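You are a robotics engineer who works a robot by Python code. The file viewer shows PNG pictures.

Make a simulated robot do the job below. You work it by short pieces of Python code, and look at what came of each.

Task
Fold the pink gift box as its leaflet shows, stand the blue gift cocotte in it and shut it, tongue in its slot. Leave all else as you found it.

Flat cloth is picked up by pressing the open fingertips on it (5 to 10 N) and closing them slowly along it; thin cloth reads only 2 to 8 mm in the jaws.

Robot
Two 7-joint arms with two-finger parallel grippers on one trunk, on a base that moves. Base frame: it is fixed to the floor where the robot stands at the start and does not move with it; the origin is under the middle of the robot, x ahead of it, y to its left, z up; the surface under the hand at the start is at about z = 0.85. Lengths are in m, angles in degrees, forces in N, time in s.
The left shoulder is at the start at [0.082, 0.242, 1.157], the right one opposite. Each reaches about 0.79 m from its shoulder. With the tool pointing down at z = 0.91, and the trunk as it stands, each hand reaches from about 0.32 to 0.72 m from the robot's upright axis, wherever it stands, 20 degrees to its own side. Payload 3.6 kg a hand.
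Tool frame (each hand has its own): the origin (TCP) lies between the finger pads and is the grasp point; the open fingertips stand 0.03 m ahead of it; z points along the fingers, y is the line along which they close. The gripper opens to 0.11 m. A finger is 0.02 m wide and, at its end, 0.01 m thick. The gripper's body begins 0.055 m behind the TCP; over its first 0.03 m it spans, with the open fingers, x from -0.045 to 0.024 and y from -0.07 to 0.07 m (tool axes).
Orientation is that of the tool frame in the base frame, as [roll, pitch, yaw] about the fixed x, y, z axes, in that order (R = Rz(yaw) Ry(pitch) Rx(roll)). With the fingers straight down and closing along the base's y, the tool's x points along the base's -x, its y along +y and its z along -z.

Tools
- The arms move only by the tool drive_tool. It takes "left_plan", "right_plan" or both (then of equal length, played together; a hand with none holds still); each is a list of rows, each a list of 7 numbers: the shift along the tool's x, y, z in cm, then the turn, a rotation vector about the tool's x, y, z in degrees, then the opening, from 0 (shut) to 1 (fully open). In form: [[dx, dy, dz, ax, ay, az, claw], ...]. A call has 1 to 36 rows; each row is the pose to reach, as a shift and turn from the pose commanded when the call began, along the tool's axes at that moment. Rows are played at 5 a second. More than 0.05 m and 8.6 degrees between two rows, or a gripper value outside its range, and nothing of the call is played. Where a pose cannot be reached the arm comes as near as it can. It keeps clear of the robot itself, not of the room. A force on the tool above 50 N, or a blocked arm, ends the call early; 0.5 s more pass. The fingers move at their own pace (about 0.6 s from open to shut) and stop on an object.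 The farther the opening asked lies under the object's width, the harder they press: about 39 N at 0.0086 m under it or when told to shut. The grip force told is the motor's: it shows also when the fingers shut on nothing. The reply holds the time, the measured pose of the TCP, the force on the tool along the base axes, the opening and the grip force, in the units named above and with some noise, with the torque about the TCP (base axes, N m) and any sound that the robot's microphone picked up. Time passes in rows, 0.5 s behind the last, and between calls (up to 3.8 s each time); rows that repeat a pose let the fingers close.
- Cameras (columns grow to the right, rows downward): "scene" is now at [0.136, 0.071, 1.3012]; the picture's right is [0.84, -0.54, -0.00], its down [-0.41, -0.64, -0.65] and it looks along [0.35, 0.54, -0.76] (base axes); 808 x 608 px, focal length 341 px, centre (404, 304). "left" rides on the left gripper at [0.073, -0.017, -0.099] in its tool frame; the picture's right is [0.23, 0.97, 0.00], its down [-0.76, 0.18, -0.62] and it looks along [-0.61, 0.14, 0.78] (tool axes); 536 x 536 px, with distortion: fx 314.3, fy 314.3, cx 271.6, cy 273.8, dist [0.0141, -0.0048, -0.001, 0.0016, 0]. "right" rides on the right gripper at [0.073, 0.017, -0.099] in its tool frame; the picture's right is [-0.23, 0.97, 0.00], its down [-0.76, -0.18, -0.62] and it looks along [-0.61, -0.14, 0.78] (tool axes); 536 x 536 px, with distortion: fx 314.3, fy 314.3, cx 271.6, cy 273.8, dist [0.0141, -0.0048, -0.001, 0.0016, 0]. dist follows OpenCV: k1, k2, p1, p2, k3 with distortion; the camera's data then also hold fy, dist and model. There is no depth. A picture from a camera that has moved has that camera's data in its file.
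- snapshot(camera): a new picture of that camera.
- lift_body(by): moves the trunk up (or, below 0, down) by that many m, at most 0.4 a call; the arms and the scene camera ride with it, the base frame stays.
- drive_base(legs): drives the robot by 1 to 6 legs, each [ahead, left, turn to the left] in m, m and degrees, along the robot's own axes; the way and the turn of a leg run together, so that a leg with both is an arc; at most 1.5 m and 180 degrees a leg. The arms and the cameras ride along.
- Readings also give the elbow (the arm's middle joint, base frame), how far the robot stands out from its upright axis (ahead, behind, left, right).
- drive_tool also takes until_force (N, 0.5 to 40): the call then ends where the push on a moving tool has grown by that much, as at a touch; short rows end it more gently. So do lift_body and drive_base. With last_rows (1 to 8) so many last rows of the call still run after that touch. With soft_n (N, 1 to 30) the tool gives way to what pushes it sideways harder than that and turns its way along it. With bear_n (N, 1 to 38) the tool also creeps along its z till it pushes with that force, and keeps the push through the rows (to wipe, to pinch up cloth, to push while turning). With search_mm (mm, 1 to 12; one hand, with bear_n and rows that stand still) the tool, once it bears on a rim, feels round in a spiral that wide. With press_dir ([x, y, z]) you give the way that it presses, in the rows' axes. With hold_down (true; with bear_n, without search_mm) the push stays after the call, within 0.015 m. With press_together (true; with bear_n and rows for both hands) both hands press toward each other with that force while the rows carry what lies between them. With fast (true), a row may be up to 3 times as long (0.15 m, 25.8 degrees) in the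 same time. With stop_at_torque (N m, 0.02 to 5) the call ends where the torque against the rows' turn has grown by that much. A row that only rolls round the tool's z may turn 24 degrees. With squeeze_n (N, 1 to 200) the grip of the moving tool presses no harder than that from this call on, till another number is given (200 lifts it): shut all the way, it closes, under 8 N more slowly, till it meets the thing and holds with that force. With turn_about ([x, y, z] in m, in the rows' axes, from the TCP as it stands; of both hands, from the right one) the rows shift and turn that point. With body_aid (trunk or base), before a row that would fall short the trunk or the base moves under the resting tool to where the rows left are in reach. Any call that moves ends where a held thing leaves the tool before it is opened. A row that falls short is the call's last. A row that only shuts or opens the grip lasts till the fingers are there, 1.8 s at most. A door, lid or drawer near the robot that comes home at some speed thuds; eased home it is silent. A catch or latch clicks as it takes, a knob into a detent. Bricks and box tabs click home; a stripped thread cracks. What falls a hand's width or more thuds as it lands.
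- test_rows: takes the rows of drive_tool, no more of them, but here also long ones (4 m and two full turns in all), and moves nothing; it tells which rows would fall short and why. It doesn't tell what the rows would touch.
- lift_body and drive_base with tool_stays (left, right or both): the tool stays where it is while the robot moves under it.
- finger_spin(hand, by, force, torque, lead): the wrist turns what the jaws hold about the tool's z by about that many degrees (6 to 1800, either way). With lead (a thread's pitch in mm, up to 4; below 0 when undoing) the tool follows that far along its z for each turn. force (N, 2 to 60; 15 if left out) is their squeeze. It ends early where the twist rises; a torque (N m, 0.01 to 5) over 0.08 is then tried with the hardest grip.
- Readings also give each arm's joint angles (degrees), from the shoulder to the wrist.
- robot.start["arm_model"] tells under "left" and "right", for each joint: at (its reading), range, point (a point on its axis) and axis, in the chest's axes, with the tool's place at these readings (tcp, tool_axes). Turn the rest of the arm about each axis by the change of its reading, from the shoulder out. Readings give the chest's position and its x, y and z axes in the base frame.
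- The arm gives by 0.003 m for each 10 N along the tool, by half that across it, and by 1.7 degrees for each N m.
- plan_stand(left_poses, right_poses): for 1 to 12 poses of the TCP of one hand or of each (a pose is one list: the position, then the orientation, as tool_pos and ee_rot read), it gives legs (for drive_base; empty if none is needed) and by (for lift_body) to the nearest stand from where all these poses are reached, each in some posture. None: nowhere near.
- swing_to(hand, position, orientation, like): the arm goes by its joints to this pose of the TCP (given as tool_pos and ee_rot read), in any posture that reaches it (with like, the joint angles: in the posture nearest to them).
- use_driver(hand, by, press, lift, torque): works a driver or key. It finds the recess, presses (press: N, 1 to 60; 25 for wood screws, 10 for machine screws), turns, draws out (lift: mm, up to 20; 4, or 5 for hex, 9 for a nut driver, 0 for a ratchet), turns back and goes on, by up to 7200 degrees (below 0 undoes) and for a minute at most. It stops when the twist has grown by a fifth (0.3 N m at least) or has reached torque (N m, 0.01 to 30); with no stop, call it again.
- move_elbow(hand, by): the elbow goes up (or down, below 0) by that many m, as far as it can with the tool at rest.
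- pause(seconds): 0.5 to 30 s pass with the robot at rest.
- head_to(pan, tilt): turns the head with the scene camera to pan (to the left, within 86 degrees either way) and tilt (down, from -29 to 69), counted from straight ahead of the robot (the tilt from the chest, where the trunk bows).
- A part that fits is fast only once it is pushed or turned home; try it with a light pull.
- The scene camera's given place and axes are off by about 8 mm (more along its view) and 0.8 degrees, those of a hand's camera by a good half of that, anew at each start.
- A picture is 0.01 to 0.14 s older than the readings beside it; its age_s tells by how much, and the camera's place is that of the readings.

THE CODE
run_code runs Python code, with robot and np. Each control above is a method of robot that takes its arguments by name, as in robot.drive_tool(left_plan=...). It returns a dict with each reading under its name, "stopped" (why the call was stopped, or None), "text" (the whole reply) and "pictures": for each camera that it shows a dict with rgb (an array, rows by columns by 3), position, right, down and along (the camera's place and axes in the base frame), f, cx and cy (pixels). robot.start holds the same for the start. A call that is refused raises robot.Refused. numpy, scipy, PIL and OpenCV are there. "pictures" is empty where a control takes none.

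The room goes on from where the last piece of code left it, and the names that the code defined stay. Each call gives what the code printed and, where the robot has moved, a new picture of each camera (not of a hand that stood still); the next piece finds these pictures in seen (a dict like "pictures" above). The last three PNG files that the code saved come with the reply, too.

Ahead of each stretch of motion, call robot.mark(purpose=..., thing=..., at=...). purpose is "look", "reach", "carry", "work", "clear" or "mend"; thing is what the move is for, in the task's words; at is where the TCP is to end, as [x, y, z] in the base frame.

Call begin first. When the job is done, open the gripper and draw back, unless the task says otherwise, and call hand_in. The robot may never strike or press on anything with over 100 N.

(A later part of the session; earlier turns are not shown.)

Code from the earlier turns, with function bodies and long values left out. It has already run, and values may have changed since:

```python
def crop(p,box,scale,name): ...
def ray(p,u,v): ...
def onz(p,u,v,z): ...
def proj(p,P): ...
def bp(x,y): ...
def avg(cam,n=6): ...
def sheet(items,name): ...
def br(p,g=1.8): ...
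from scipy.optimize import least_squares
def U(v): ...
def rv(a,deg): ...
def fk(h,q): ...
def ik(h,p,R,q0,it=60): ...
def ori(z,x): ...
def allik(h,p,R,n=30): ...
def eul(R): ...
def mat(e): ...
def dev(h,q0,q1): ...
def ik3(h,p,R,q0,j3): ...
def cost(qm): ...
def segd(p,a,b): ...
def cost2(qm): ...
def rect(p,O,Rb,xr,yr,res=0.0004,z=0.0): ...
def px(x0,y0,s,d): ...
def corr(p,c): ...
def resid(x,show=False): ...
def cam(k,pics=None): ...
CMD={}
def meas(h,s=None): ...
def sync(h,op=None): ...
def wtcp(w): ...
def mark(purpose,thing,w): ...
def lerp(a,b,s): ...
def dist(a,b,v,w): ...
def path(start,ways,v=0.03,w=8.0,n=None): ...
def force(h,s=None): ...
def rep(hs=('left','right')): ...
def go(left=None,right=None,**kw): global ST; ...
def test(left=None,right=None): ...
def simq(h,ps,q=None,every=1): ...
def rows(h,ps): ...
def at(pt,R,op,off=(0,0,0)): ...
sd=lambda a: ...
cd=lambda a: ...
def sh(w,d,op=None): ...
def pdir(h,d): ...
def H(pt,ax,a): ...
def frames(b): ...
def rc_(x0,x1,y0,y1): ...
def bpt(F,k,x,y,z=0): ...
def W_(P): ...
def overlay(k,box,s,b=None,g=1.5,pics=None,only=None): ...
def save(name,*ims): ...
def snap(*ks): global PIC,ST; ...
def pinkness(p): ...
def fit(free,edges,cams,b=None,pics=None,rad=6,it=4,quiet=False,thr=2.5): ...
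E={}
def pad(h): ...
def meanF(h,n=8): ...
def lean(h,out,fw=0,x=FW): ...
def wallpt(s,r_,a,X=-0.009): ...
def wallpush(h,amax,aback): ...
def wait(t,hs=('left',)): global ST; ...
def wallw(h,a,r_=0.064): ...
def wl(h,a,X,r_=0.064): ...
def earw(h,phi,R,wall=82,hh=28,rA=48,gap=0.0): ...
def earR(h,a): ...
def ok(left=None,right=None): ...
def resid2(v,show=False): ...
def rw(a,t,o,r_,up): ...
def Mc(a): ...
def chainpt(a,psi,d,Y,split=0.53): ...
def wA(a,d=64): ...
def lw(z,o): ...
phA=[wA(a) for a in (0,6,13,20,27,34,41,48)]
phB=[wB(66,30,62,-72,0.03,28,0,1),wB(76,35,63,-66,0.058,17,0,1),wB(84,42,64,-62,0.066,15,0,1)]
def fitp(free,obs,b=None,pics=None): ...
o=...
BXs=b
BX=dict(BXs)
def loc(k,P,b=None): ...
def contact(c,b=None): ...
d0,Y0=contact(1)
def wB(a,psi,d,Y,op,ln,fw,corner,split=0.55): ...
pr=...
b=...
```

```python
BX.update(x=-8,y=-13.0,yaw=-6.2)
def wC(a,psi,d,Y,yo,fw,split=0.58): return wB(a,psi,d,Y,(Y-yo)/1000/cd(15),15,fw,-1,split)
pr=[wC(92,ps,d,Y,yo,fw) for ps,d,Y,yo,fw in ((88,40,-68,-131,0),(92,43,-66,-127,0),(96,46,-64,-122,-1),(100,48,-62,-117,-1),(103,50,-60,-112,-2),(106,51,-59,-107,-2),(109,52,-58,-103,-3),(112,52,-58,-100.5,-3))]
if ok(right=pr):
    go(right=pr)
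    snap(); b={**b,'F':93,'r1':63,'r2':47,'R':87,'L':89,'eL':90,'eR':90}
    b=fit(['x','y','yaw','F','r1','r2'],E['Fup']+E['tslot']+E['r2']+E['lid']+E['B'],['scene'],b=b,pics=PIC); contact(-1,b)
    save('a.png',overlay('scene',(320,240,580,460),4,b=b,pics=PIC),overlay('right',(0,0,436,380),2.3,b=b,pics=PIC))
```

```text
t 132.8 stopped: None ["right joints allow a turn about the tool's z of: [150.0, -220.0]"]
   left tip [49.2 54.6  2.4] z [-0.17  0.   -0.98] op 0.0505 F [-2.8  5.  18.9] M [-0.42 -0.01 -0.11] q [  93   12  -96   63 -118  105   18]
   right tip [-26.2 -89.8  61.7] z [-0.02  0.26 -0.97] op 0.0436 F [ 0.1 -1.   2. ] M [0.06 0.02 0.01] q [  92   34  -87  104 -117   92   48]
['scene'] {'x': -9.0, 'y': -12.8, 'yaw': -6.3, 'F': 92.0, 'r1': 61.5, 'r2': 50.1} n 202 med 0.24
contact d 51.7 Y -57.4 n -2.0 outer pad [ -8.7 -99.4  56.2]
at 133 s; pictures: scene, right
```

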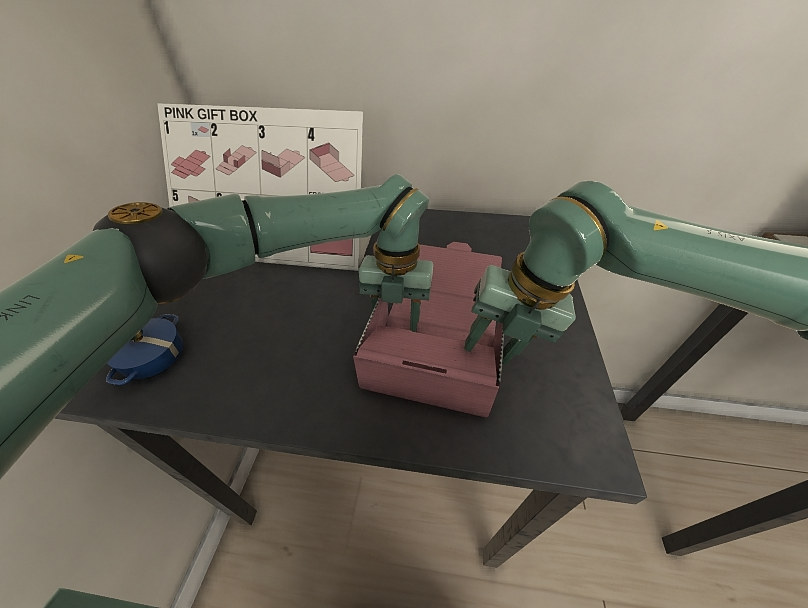

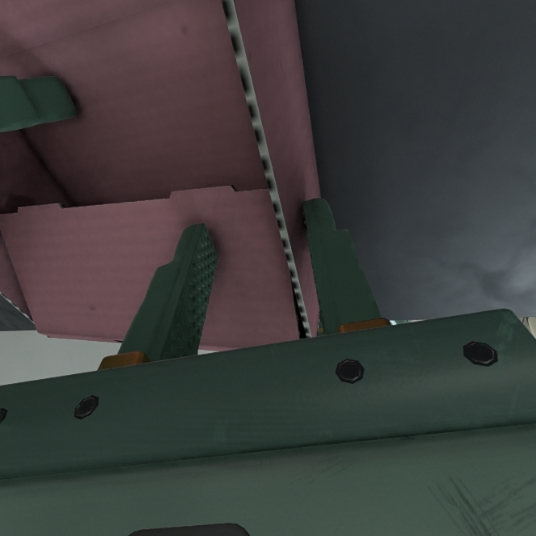

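```python
NS=[0]
def show(*ims):
    NS[0]+=1; save('s%d.png'%NS[0],*ims)
BX.update(x=-8.3,y=-13.2,yaw=-6.25)
opn=CMD['right'][2]
def wD(a,psi,d,ln,fw,split,yo=-100.2): return wB(a,psi,d,yo+opn*1000*cd(ln),opn,ln,fw,-1,split)
pr=[wD(91.5,ps,d,ln,fw,sp) for ps,d,ln,fw,sp in ((118,53,12,-4,.55),(125,54,9,-5,.55),(132,55,6,-6,.54),(139,56,3,-7,.54),(146,56.5,1,-8,.53),(153,57,0,-8,.53),(159,57.5,0,-8,.52))]
if ok(right=pr):
    go(right=pr)
    snap(); b={**b,'F':91,'r1':82,'r2':77,'R':88}
    b=fit(['x','y','yaw','F','r1','r2'],E['Fup']+E['tslot']+E['r2']+E['lid']+E['B'],['scene','right'],b=b,pics=PIC); contact(-1,b)
    show(overlay('scene',(320,240,580,460),4,b=b,pics=PIC)); show(overlay('right',(0,0,436,380),3,b=b,pics=PIC,g=2.2))
```

```text
t 134.4 stopped: None ["right joints allow a turn about the tool's z of: [150.0, -220.0]"]
   left tip [49.2 54.4  2.4] z [-0.18 -0.   -0.98] op 0.0505 F [-3.8  4.  19.9] M [-0.44  0.03 -0.08] q [  93   12  -96   63 -117  105   18]
   right tip [-52.4 -86.2  29.7] z [-0.13  0.02 -0.99] op 0.0431 F [ 2.3 -0.5  0.5] M [ 0.05 -0.05 -0.06] q [  96   24  -95   99 -119  102   49]
['scene', 'right'] {'x': -9.2, 'y': -13.4, 'yaw': -6.2, 'F': 91.2, 'r1': 63.5, 'r2': 87.6} n 201 med 0.24
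contact d 60.0 Y -55.4 n 5.4 outer pad [-35.3 -98.6  29.7]
at 134 s; pictures: scene, right, s1.png, s2.png
```

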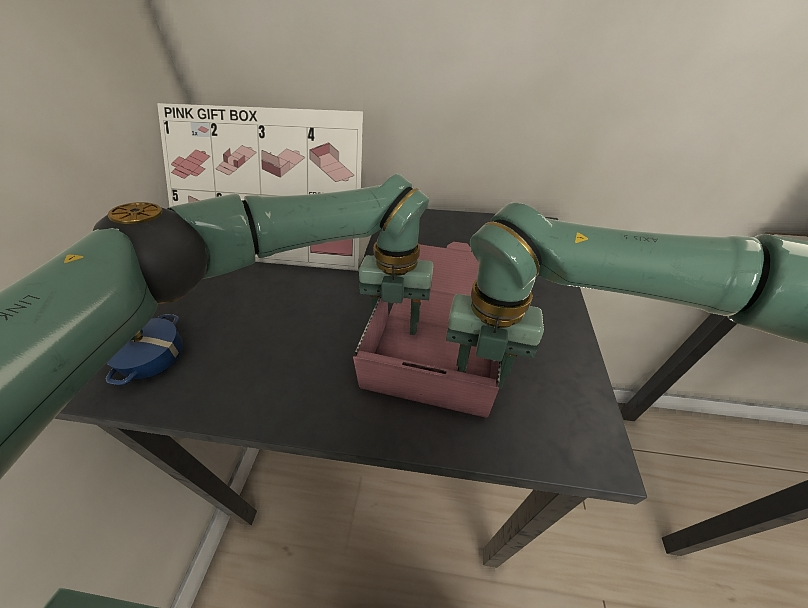

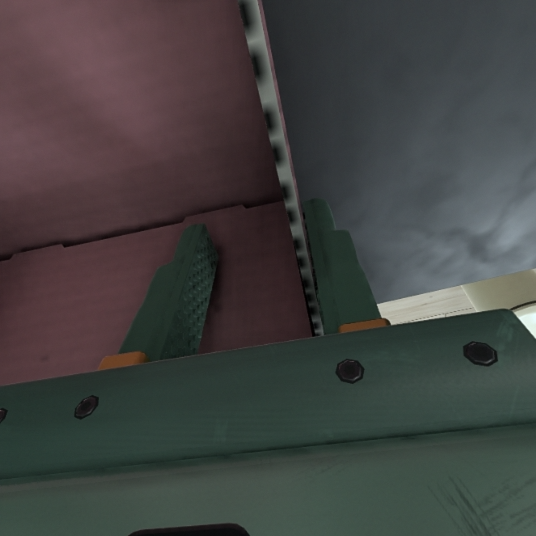

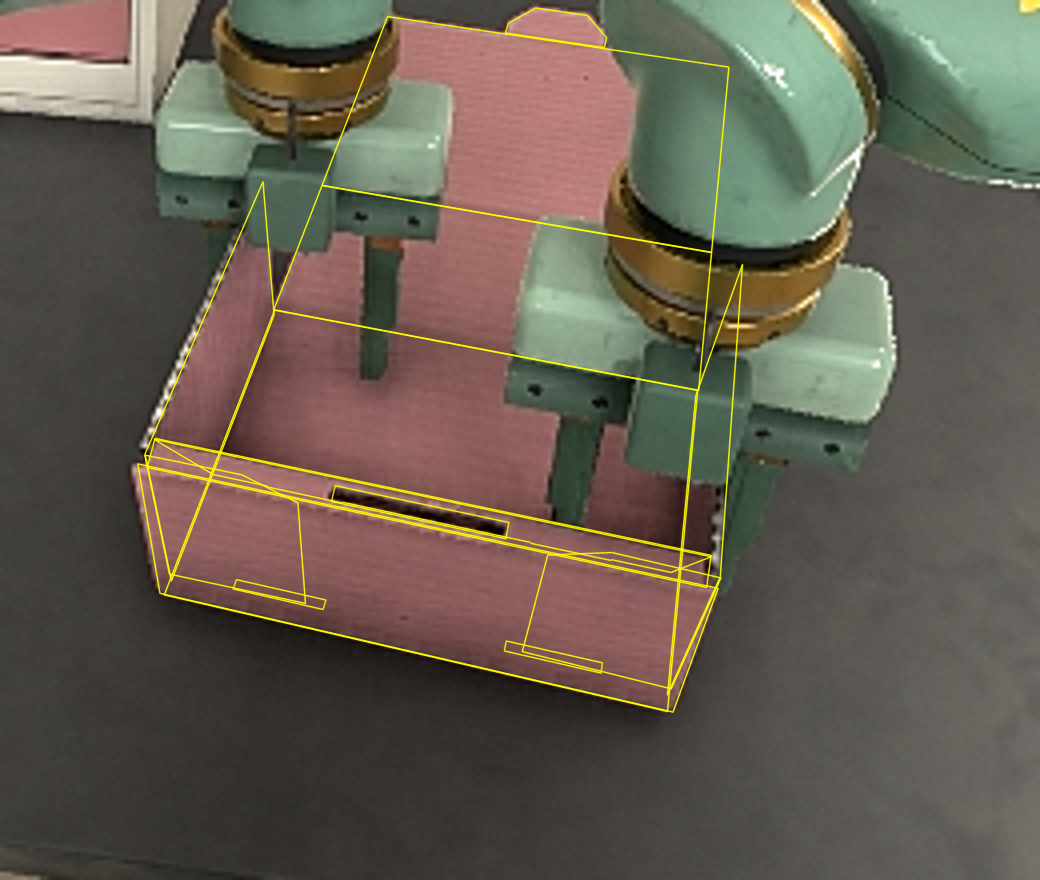

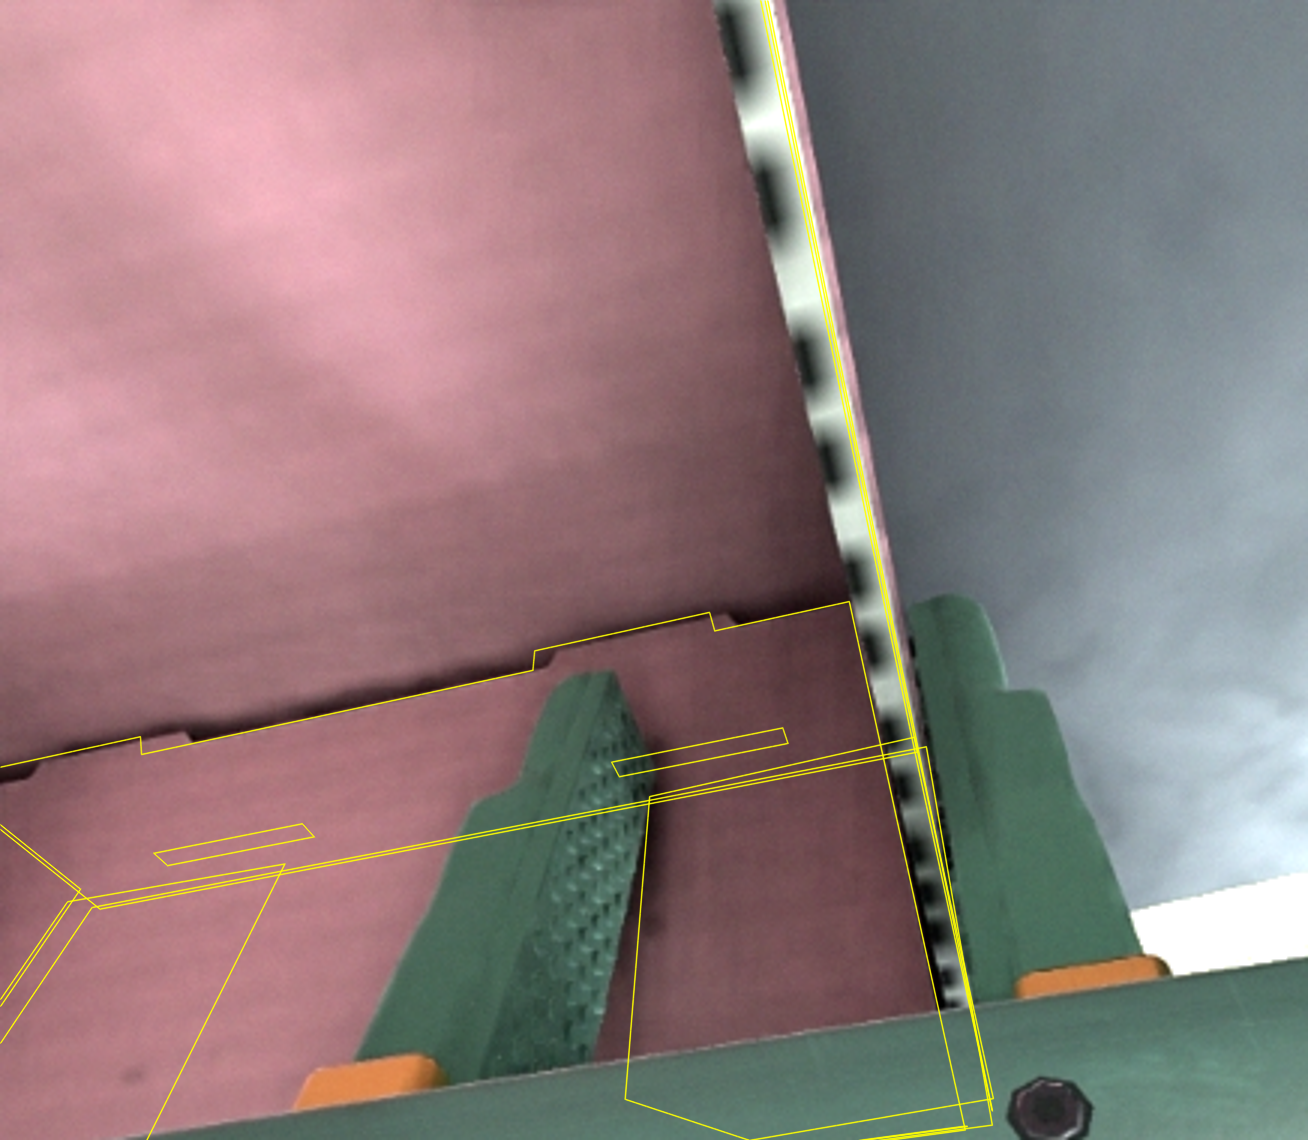

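```python
def bw(x_,y_,z_,b=None): return bpt(frames(b or BX),'base',x_,y_,z_)
Rr=CMD['right'][1]; c0=loc('base',CMD['right'][0]+Rr@[-.0094,-opn/2,0]); print(c0)
pr=[at(bw(X,c0[1],Z),Rr,opn,(-.0094,-opn/2,0)) for X,Z in ((-49,27),(-53,25),(-57,23.5),(-61,22),(-64,21),(-67,20),(-69,19),(-71,18))]
mark('work','pink gift box: press the inner wall tabs into their slots',pr[-1])
go(right=pr,until_force=8)
snap(); b={**b,'F':90,'r1':88,'r2':90,'R':89}
b=fit(['x','y','yaw','F'],E['Fup']+E['tslot']+E['lid']+E['B'],['scene'],b=b,pics=PIC); contact(-1,b)
show(overlay('scene',(320,240,580,460),4,b=b,pics=PIC)); show(overlay('right',(0,100,436,380),3.5,b=b,pics=PIC,g=2.4,only=[]))
```

```text
[-45.3496 -56.2008  29.6813]
t 135.7 stopped: stopped in row 4 (right hand): the force on the tool changed by as much as was asked; the commanded pose now lies on the row's line, as far along as the tool got ["right joints allow a turn about the tool's z of: [150.0, -220.0]", "stopped in row 4 (right hand): the force on the tool changed by as much as was asked; the commanded pose now lies on the row's line, as far along as the tool got"]
   left tip [48.7 54.1  3.6] z [-0.18 -0.   -0.98] op 0.0505 F [0.5 0.5 2.1] M [-0.07 -0.02 -0.01] q [  94   12  -96   63 -117  105   17]
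   right tip [-55.7 -86.2  26. ] z [-0.13  0.02 -0.99] op 0.0431 F [0.4 0.  0.8] M [ 0.02 -0.06 -0.05] q [  95   24  -95  100 -119  102   50]
['scene'] {'x': -21.4, 'y': -3.9, 'yaw': -8.0, 'F': 88.8} n 115 med 0.59
contact d 57.7 Y -64.9 n -34.3 outer pad [ -22.  -107.8   25.9]
at 136 s; pictures: scene, right, s3.png, s4.png
```

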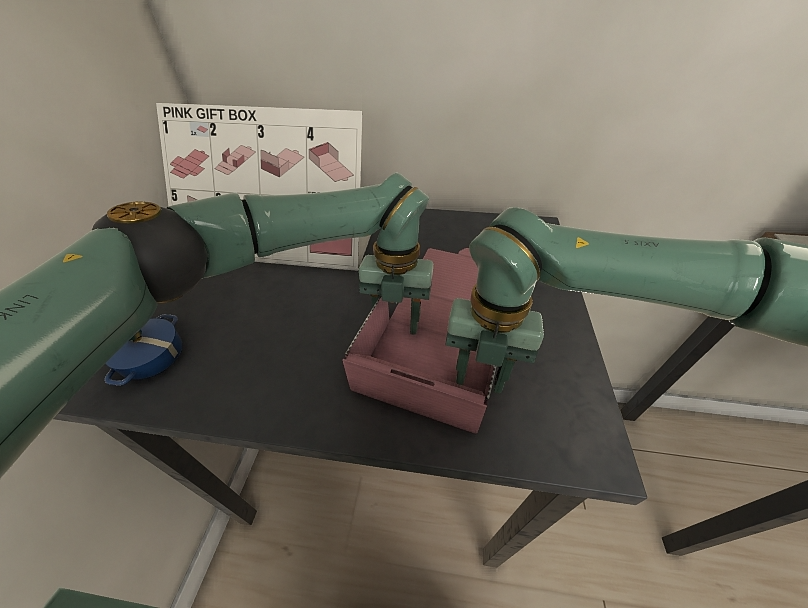

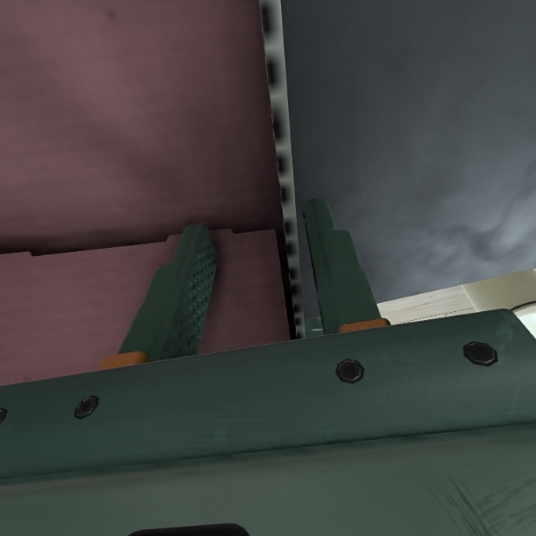

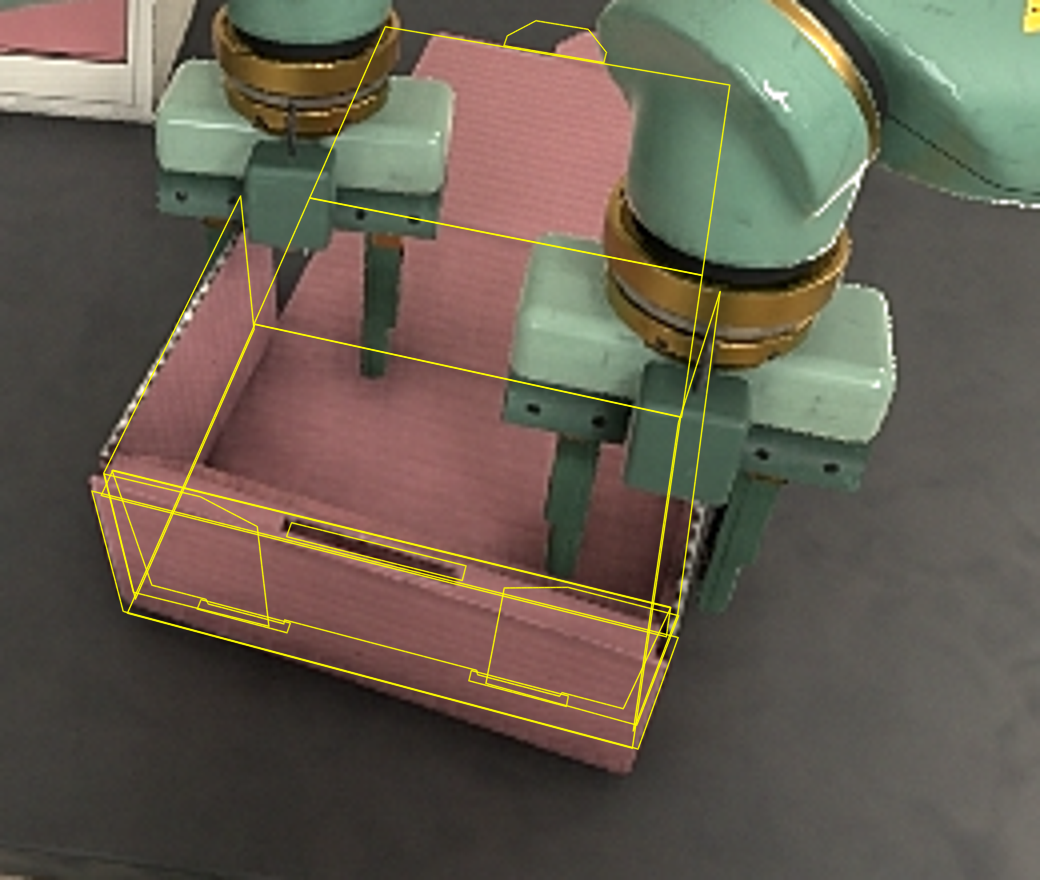

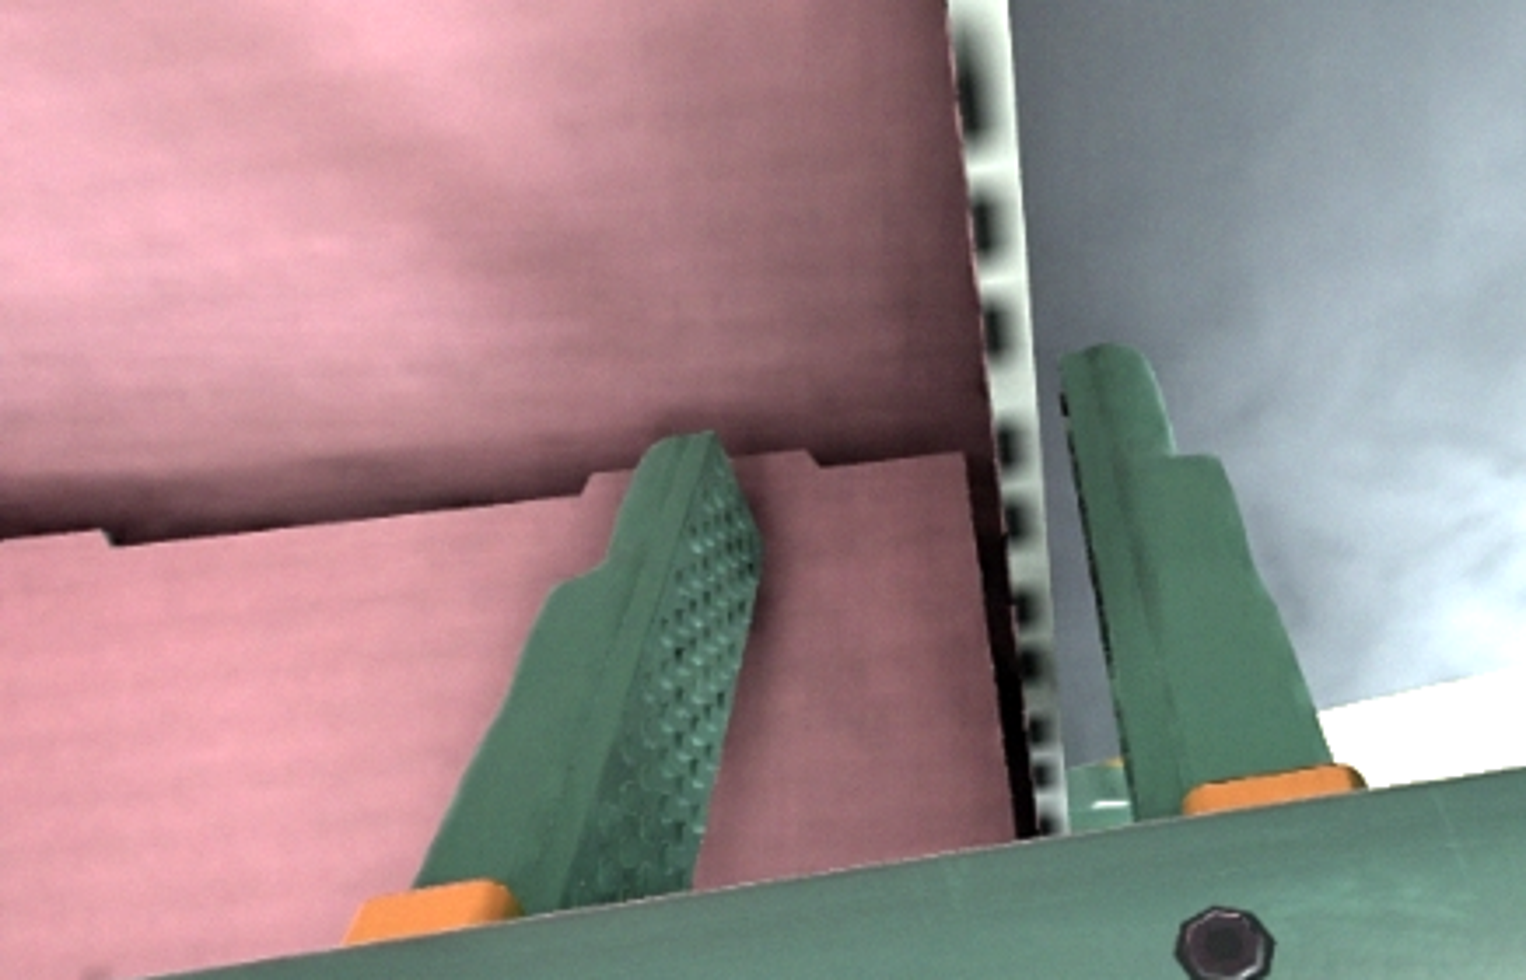

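```python
sync('left',0.0505); mark('mend','pink gift box: hold its floor down',CMD['left'])
go(left=[sh(CMD['left'],[0,0,-.004]),sh(CMD['left'],[0,0,-.008]),sh(CMD['left'],[0,0,-.0105])])
snap()
o=px(320,240,4,{('lid',307.5,96.4):(436,34),('F',-78,-98,-1.6):(629,772),('F',-78,98,-1.6):(123,604),('F',-161,98,-1.6):(90,481),('r1',-165.5,29.5,-1.6):(287,523),('r1',-165.5,-29.5,-1.6):(460,579),('L',71.3,97):(277,323)})
b=fitp(['x','y','yaw','F'],[('scene',k,v_) for k,v_ in o.items()],b={**b,'r1':75,'r2':72},pics=PIC)
o2=px(0,100,3.5,{('r2',-252,-90.7,-1.6):(963,453),('r2',-255.5,-68,-1.6):(806,450),('r2',-255.5,-37.5,-1.6):(590,474),('r2',-255.5,37.5,-1.6):(102,530),('r2',-252,-37,-1.6):(582,493)})
b=fitp(['x','y','yaw','F','r1','r2'],[('scene',k,v_) for k,v_ in o.items()]+[('right',k,v_) for k,v_ in o2.items()],b=b,pics=PIC); contact(-1,b)
show(overlay('scene',(320,240,580,460),5,b=b,pics=PIC)); show(overlay('right',(0,0,436,380),2.2,b=b,pics=PIC,g=2.2),overlay('left',(100,100,536,380),2,b=b,pics=PIC))
```

```text
t 136.5 stopped: None ["left joints allow a turn about the tool's z of: [190.0, -170.0]"]
   left tip [49.3 53.9  2.6] z [-0.17 -0.02 -0.99] op 0.0503 F [-2.1  4.6 25.5] M [-0.6  -0.07 -0.04] q [  93   12  -96   63 -117  104   18]
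   right tip [-58.  -84.5  26.5] z [-0.14  0.01 -0.99] op 0.0431 F [2.  0.1 1. ] M [ 0.03 -0.03 -0.02] q [  95   24  -96   99 -119  102   50]
{'x': -24.5, 'y': -7.1, 'yaw': -12.1, 'F': 88.7} res [-0.7 -0.6 -0.1  0.6  0.5 -0.7  1.  -0.1 -0.3  0.3 -0.6 -0.1  0.2  0.5]
{'x': -24.5, 'y': -7.0, 'yaw': -12.2, 'F': 88.8, 'r1': 84.6, 'r2': 62.8} res [-0.5 -0.6 -0.4  0.7  0.4 -0.8  0.9 -0.3 -0.3  0.2 -0.8 -0.1  0.3  0.5 -0.7 -0.5 -1.5 -0.8  0.9 -0.4 -1.   0.8  2.5  1. ]
contact d 69.8 Y -62.3 n -4.1 outer pad [ -14.2 -104.2   26.7]
at 137 s; pictures: scene, s5.png, s6.png
```

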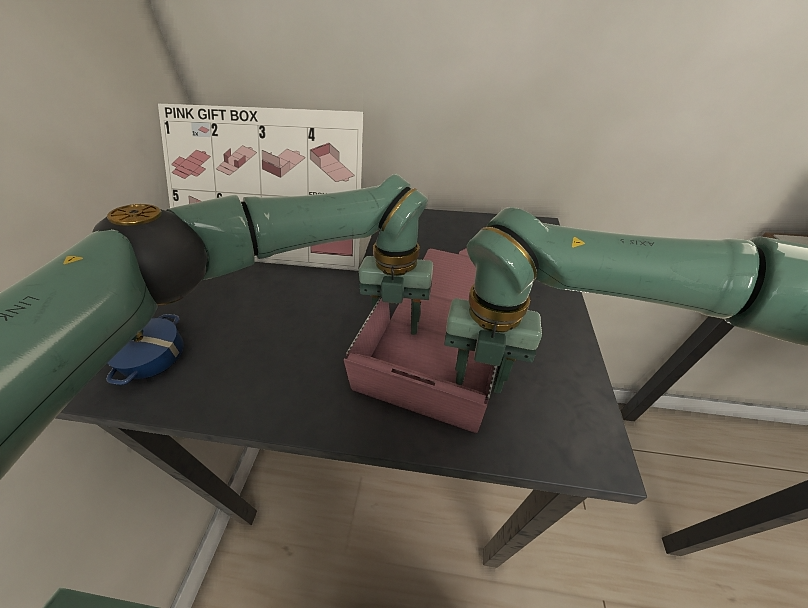

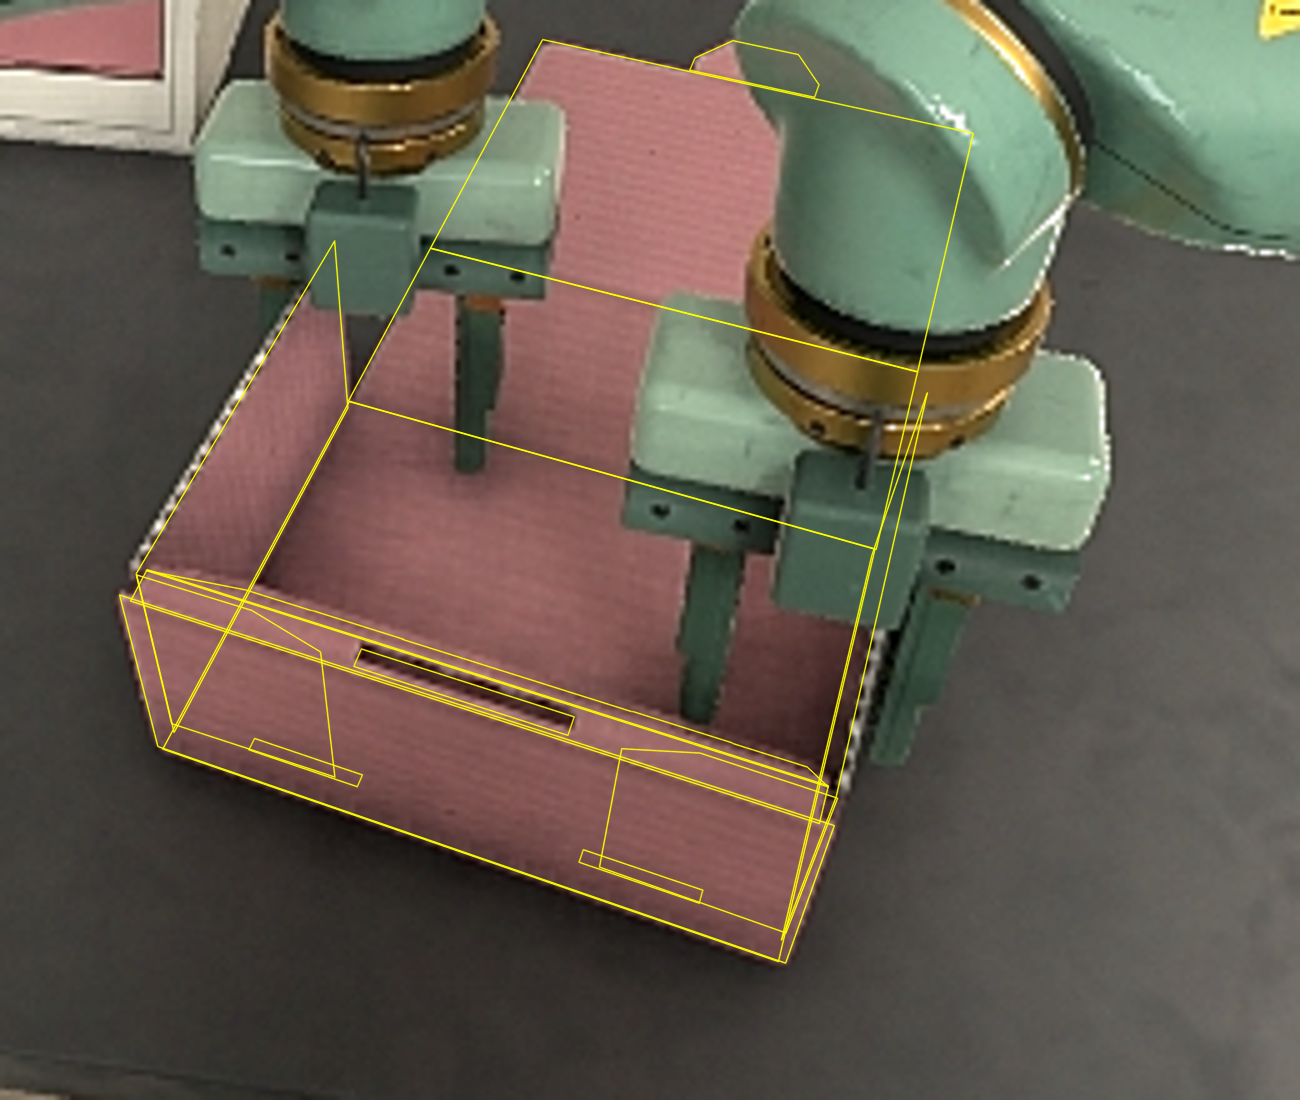

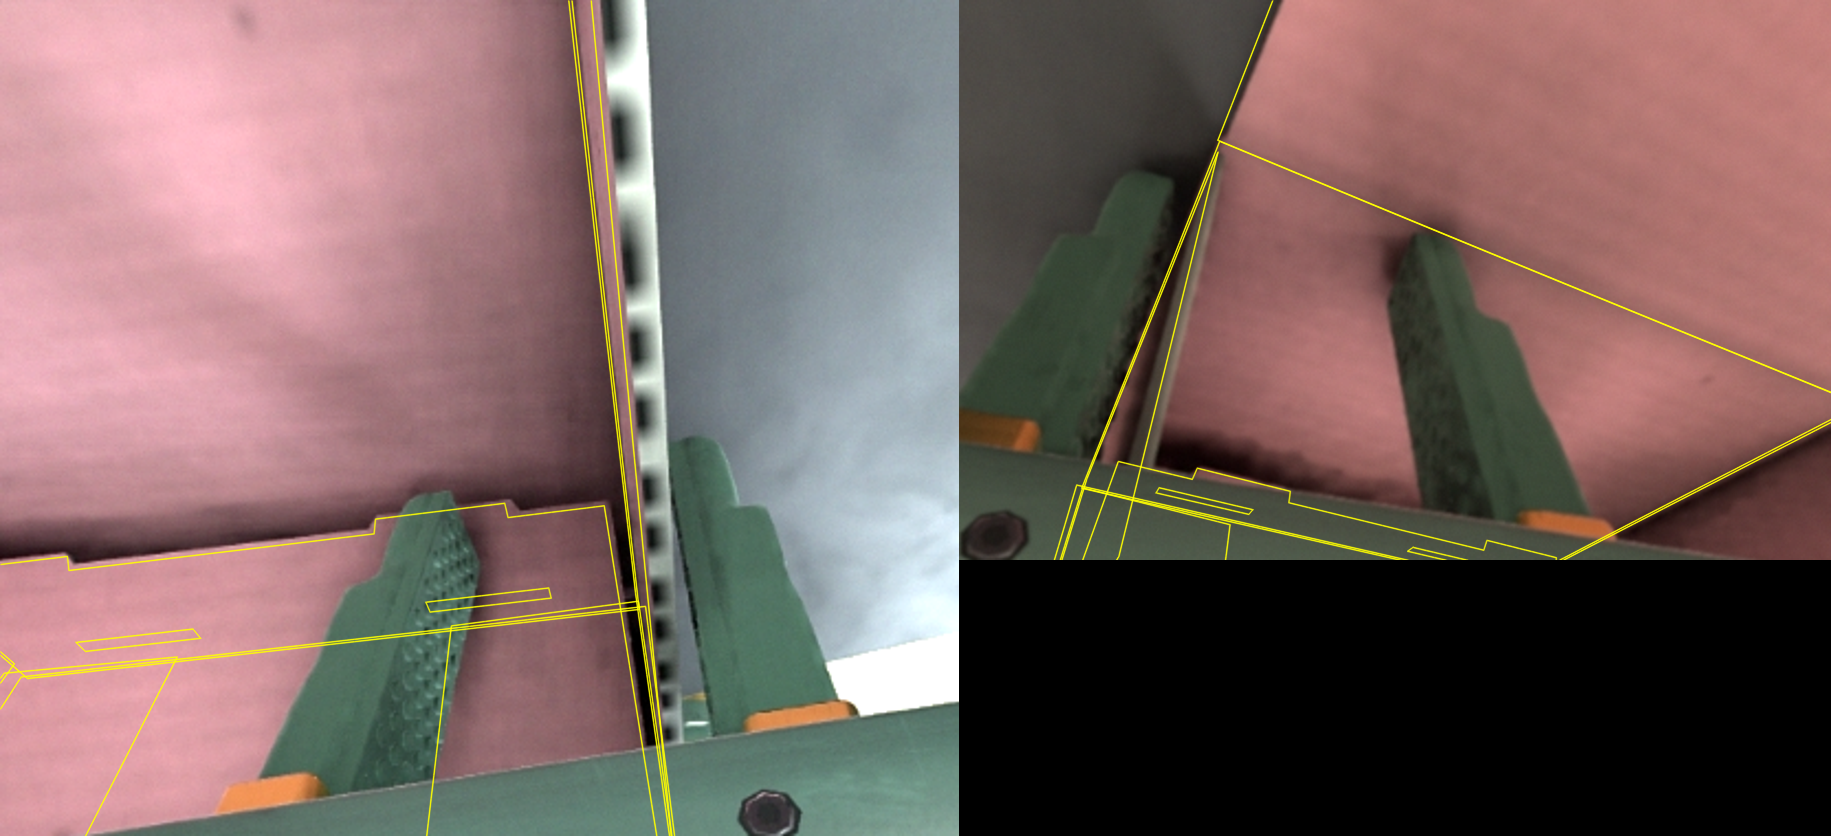

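```python
BX=dict(b); BX.update(x=-23.8,y=-7.6)
Rr=rv((0,0,1),BX['yaw'])@lean('right',0,-8)
c0=loc('base',CMD['right'][0]+CMD['right'][1]@[-.0094,-opn/2,0]); print(c0)
def wE(X,Z,o,yo=-100.3): return at(bw(X,yo+o*1000,Z),Rr,o,(-.0094,-o/2,0))
pr=[wE(c0[0]-1-i*0.6,c0[2]+0.3,o,yo) for i,(o,yo) in enumerate(zip(np.linspace(.046,.11,8),np.linspace(-104,-100.3,8)))]
pr+=[wE(X,Z,.11) for X,Z in ((-34,24),(-39,22),(-44,20.5),(-48,20))]
l0=CMD['left']; pl=[(l0[0]+[0,-.0016*s,0],l0[1],0.0505-0.0033*s) for s in [1]*len(pr)]
mark('work','pink gift box: press the inner wall tabs into their slots',pr[-1])
if ok(left=pl,right=pr):
    go(left=pl,right=pr); snap()
    b=fit(['x','y','yaw','F'],E['Fup']+E['lid']+E['B'],['scene'],b={**b,'r1':87,'r2':78},pics=PIC)
    b=fit(['r2'],E['r2'],['right'],b=b,pics=PIC,thr=1.0,rad=9); contact(-1,b)
    show(overlay('scene',(320,240,580,460),4,b=b,pics=PIC)); show(overlay('right',(0,100,436,380),3.5,b=b,pics=PIC,g=2.4,only=['base','R']))
```

```text
[-26.0726 -62.6386  27.324 ]
t 139.4 stopped: None ["left joints allow a turn about the tool's z of: [190.0, -170.0]", "right joints allow a turn about the tool's z of: [130.0, -240.0]"]
   left tip [49.3 53.4  2.6] z [-0.17 -0.02 -0.98] op 0.0494 F [-3.9  5.6 23.8] M [-0.52 -0.   -0.15] q [  93   12  -96   63 -117  104   17]
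   right tip [-72.8 -42.8  18.3] z [-0.14  0.02 -0.99] op 0.1101 F [ 4.6 -0.5  2.2] M [ 0.06 -0.13 -0.29] q [  93   18  -94   98 -121  102   61]
['scene'] {'x': -25.6, 'y': -7.6, 'yaw': -12.4, 'F': 88.4} n 112 med 0.01
['right'] {'r2': 73.0} n 38 med 0.31
contact d 67.9 Y 10.5 n 2.0 outer pad [-38.9 -99.7  18.7]
at 139 s; pictures: scene, right, s7.png, s8.png
```

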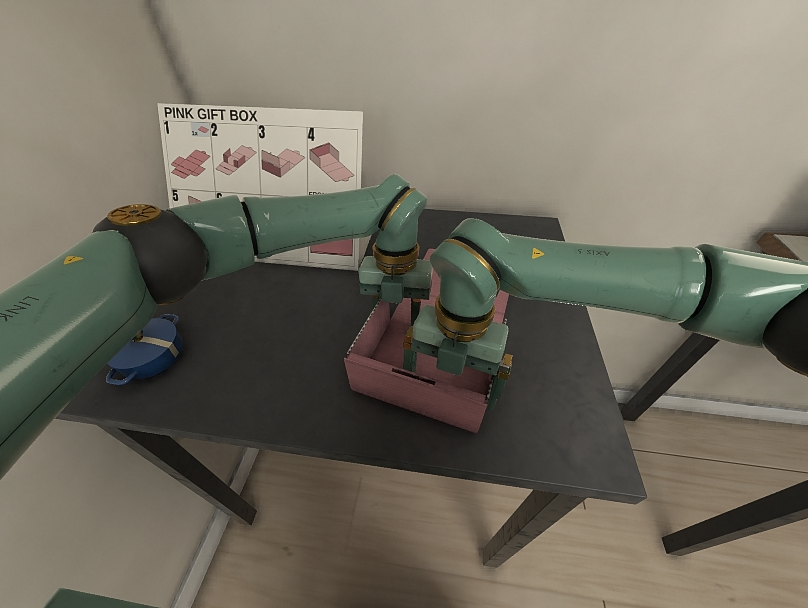

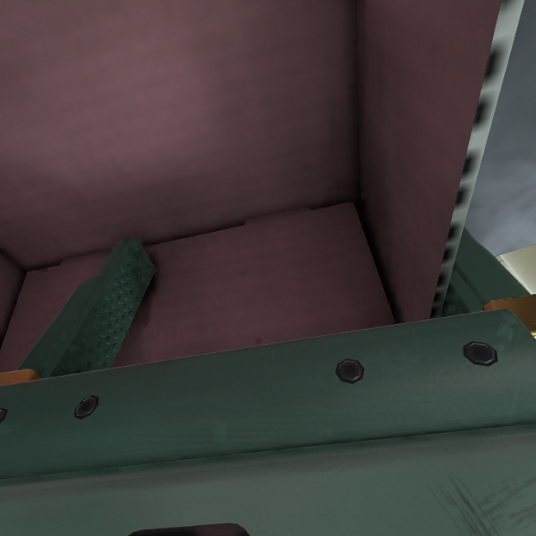

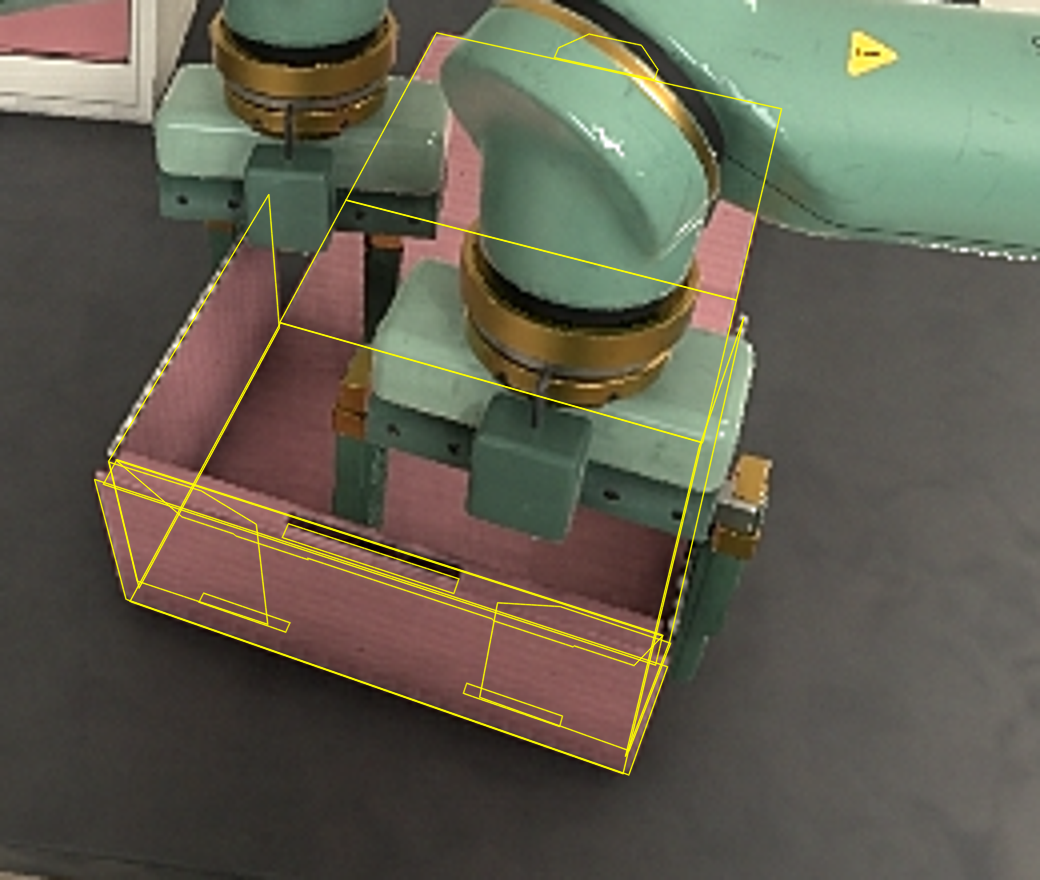

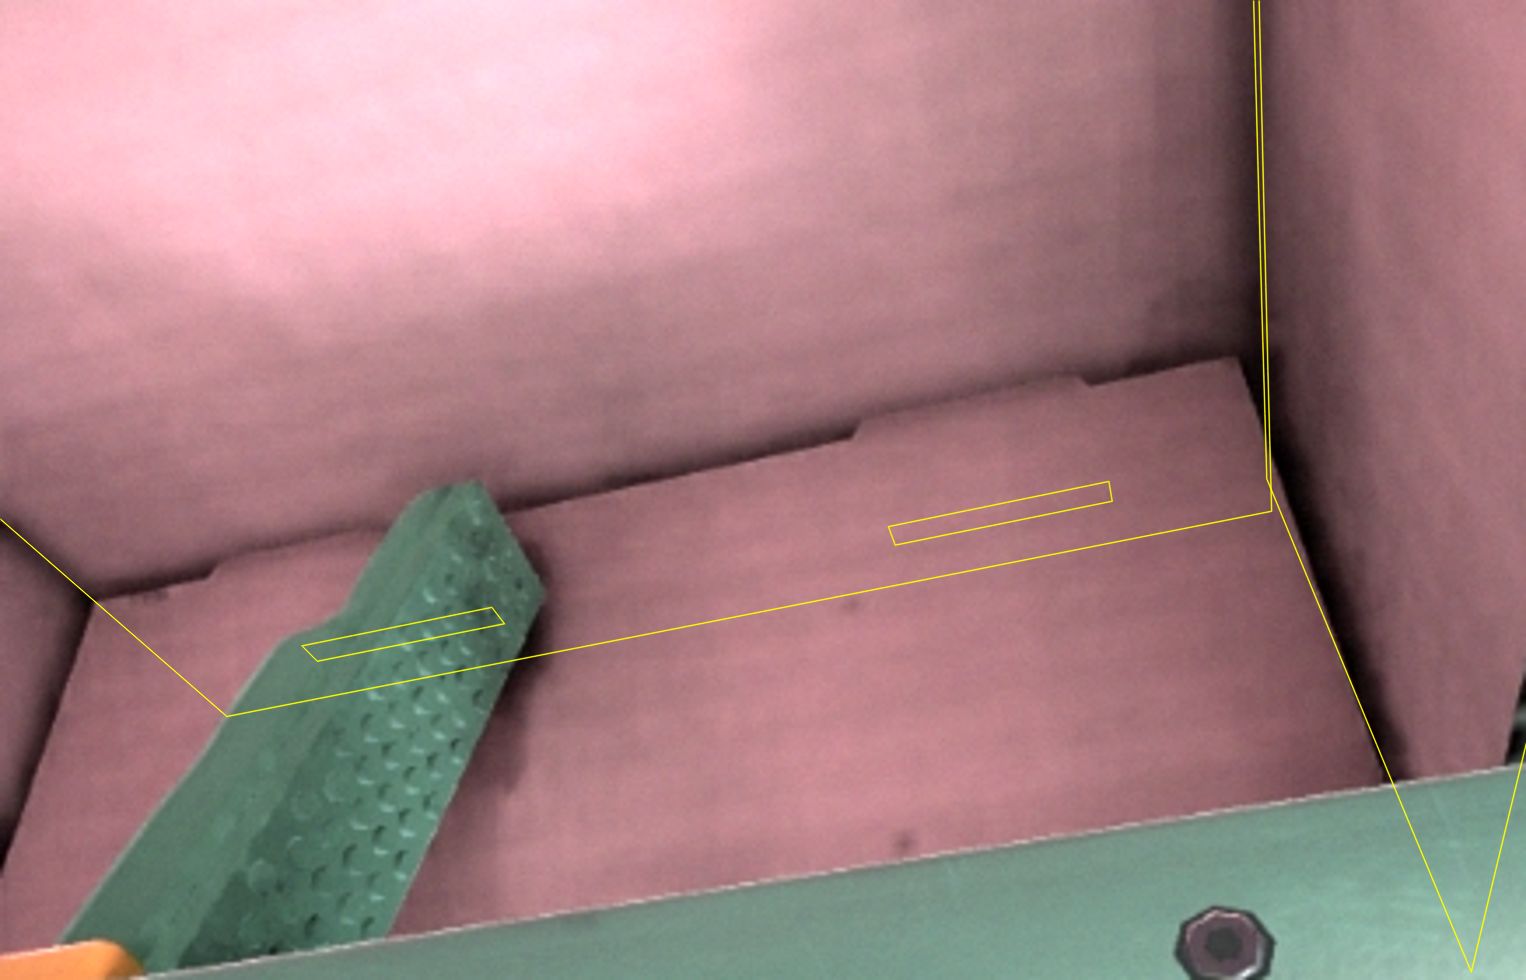

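```python
go(right=[wE(X,Z,.11) for X,Z in ((-51,21),(-54,22),(-57,22.5),(-60,23),(-63,23))])
snap('scene'); b=fit(['x','y','yaw','F'],E['Fup']+E['lid']+E['B'],['scene'],b=b,pics=PIC)
if force('right')[0]<12 and abs(b['yaw']+12.3)<1.2:
    go(right=[wE(X,Z,.11) for X,Z in ((-66,23),(-69,22.5),(-71,22))])
snap(); b=fit(['x','y','yaw','F'],E['Fup']+E['lid']+E['B'],['scene'],b=b,pics=PIC); contact(-1,b)
show(overlay('right',(0,100,436,380),3.5,b=b,pics=PIC,g=2.4,only=['base']))
```

```text
t 140.7 stopped: None ["right joints allow a turn about the tool's z of: [130.0, -240.0]"]
   left tip [48.1 51.7  1.5] z [-0.18 -0.02 -0.98] op 0.0494 F [-4.8  5.6 24.2] M [-0.53  0.04 -0.19] q [  93   12  -96   63 -117  104   17]
   right tip [-84.5 -41.5  21.4] z [-0.13  0.03 -0.99] op 0.1101 F [ 9.5 -2.7  0.7] M [ 0.02 -0.29 -0.56] q [  93   18  -94  101 -122  102   65]
['scene'] {'x': -26.0, 'y': -7.6, 'yaw': -12.6, 'F': 88.5} n 115 med 0.01
t 141.5 stopped: None ["right joints allow a turn about the tool's z of: [130.0, -240.0]"]
   left tip [47.8 51.6  1.5] z [-0.18 -0.02 -0.98] op 0.0494 F [-5.3  6.1 24.1] M [-0.52  0.06 -0.31] q [  93   12  -96   63 -117  104   17]
   right tip [-90.6 -38.6  19.9] z [-0.13  0.02 -0.99] op 0.1101 F [13.  -2.1  0.3] M [-0.05 -0.39 -0.79] q [  93   18  -94  102 -123  102   66]
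['scene'] {'x': -26.3, 'y': -7.6, 'yaw': -12.8, 'F': 88.7} n 120 med 0.03
contact d 60.2 Y 10.7 n 17.2 outer pad [-56.7 -99.5  20.2]
at 142 s; pictures: scene, right, s9.png
```

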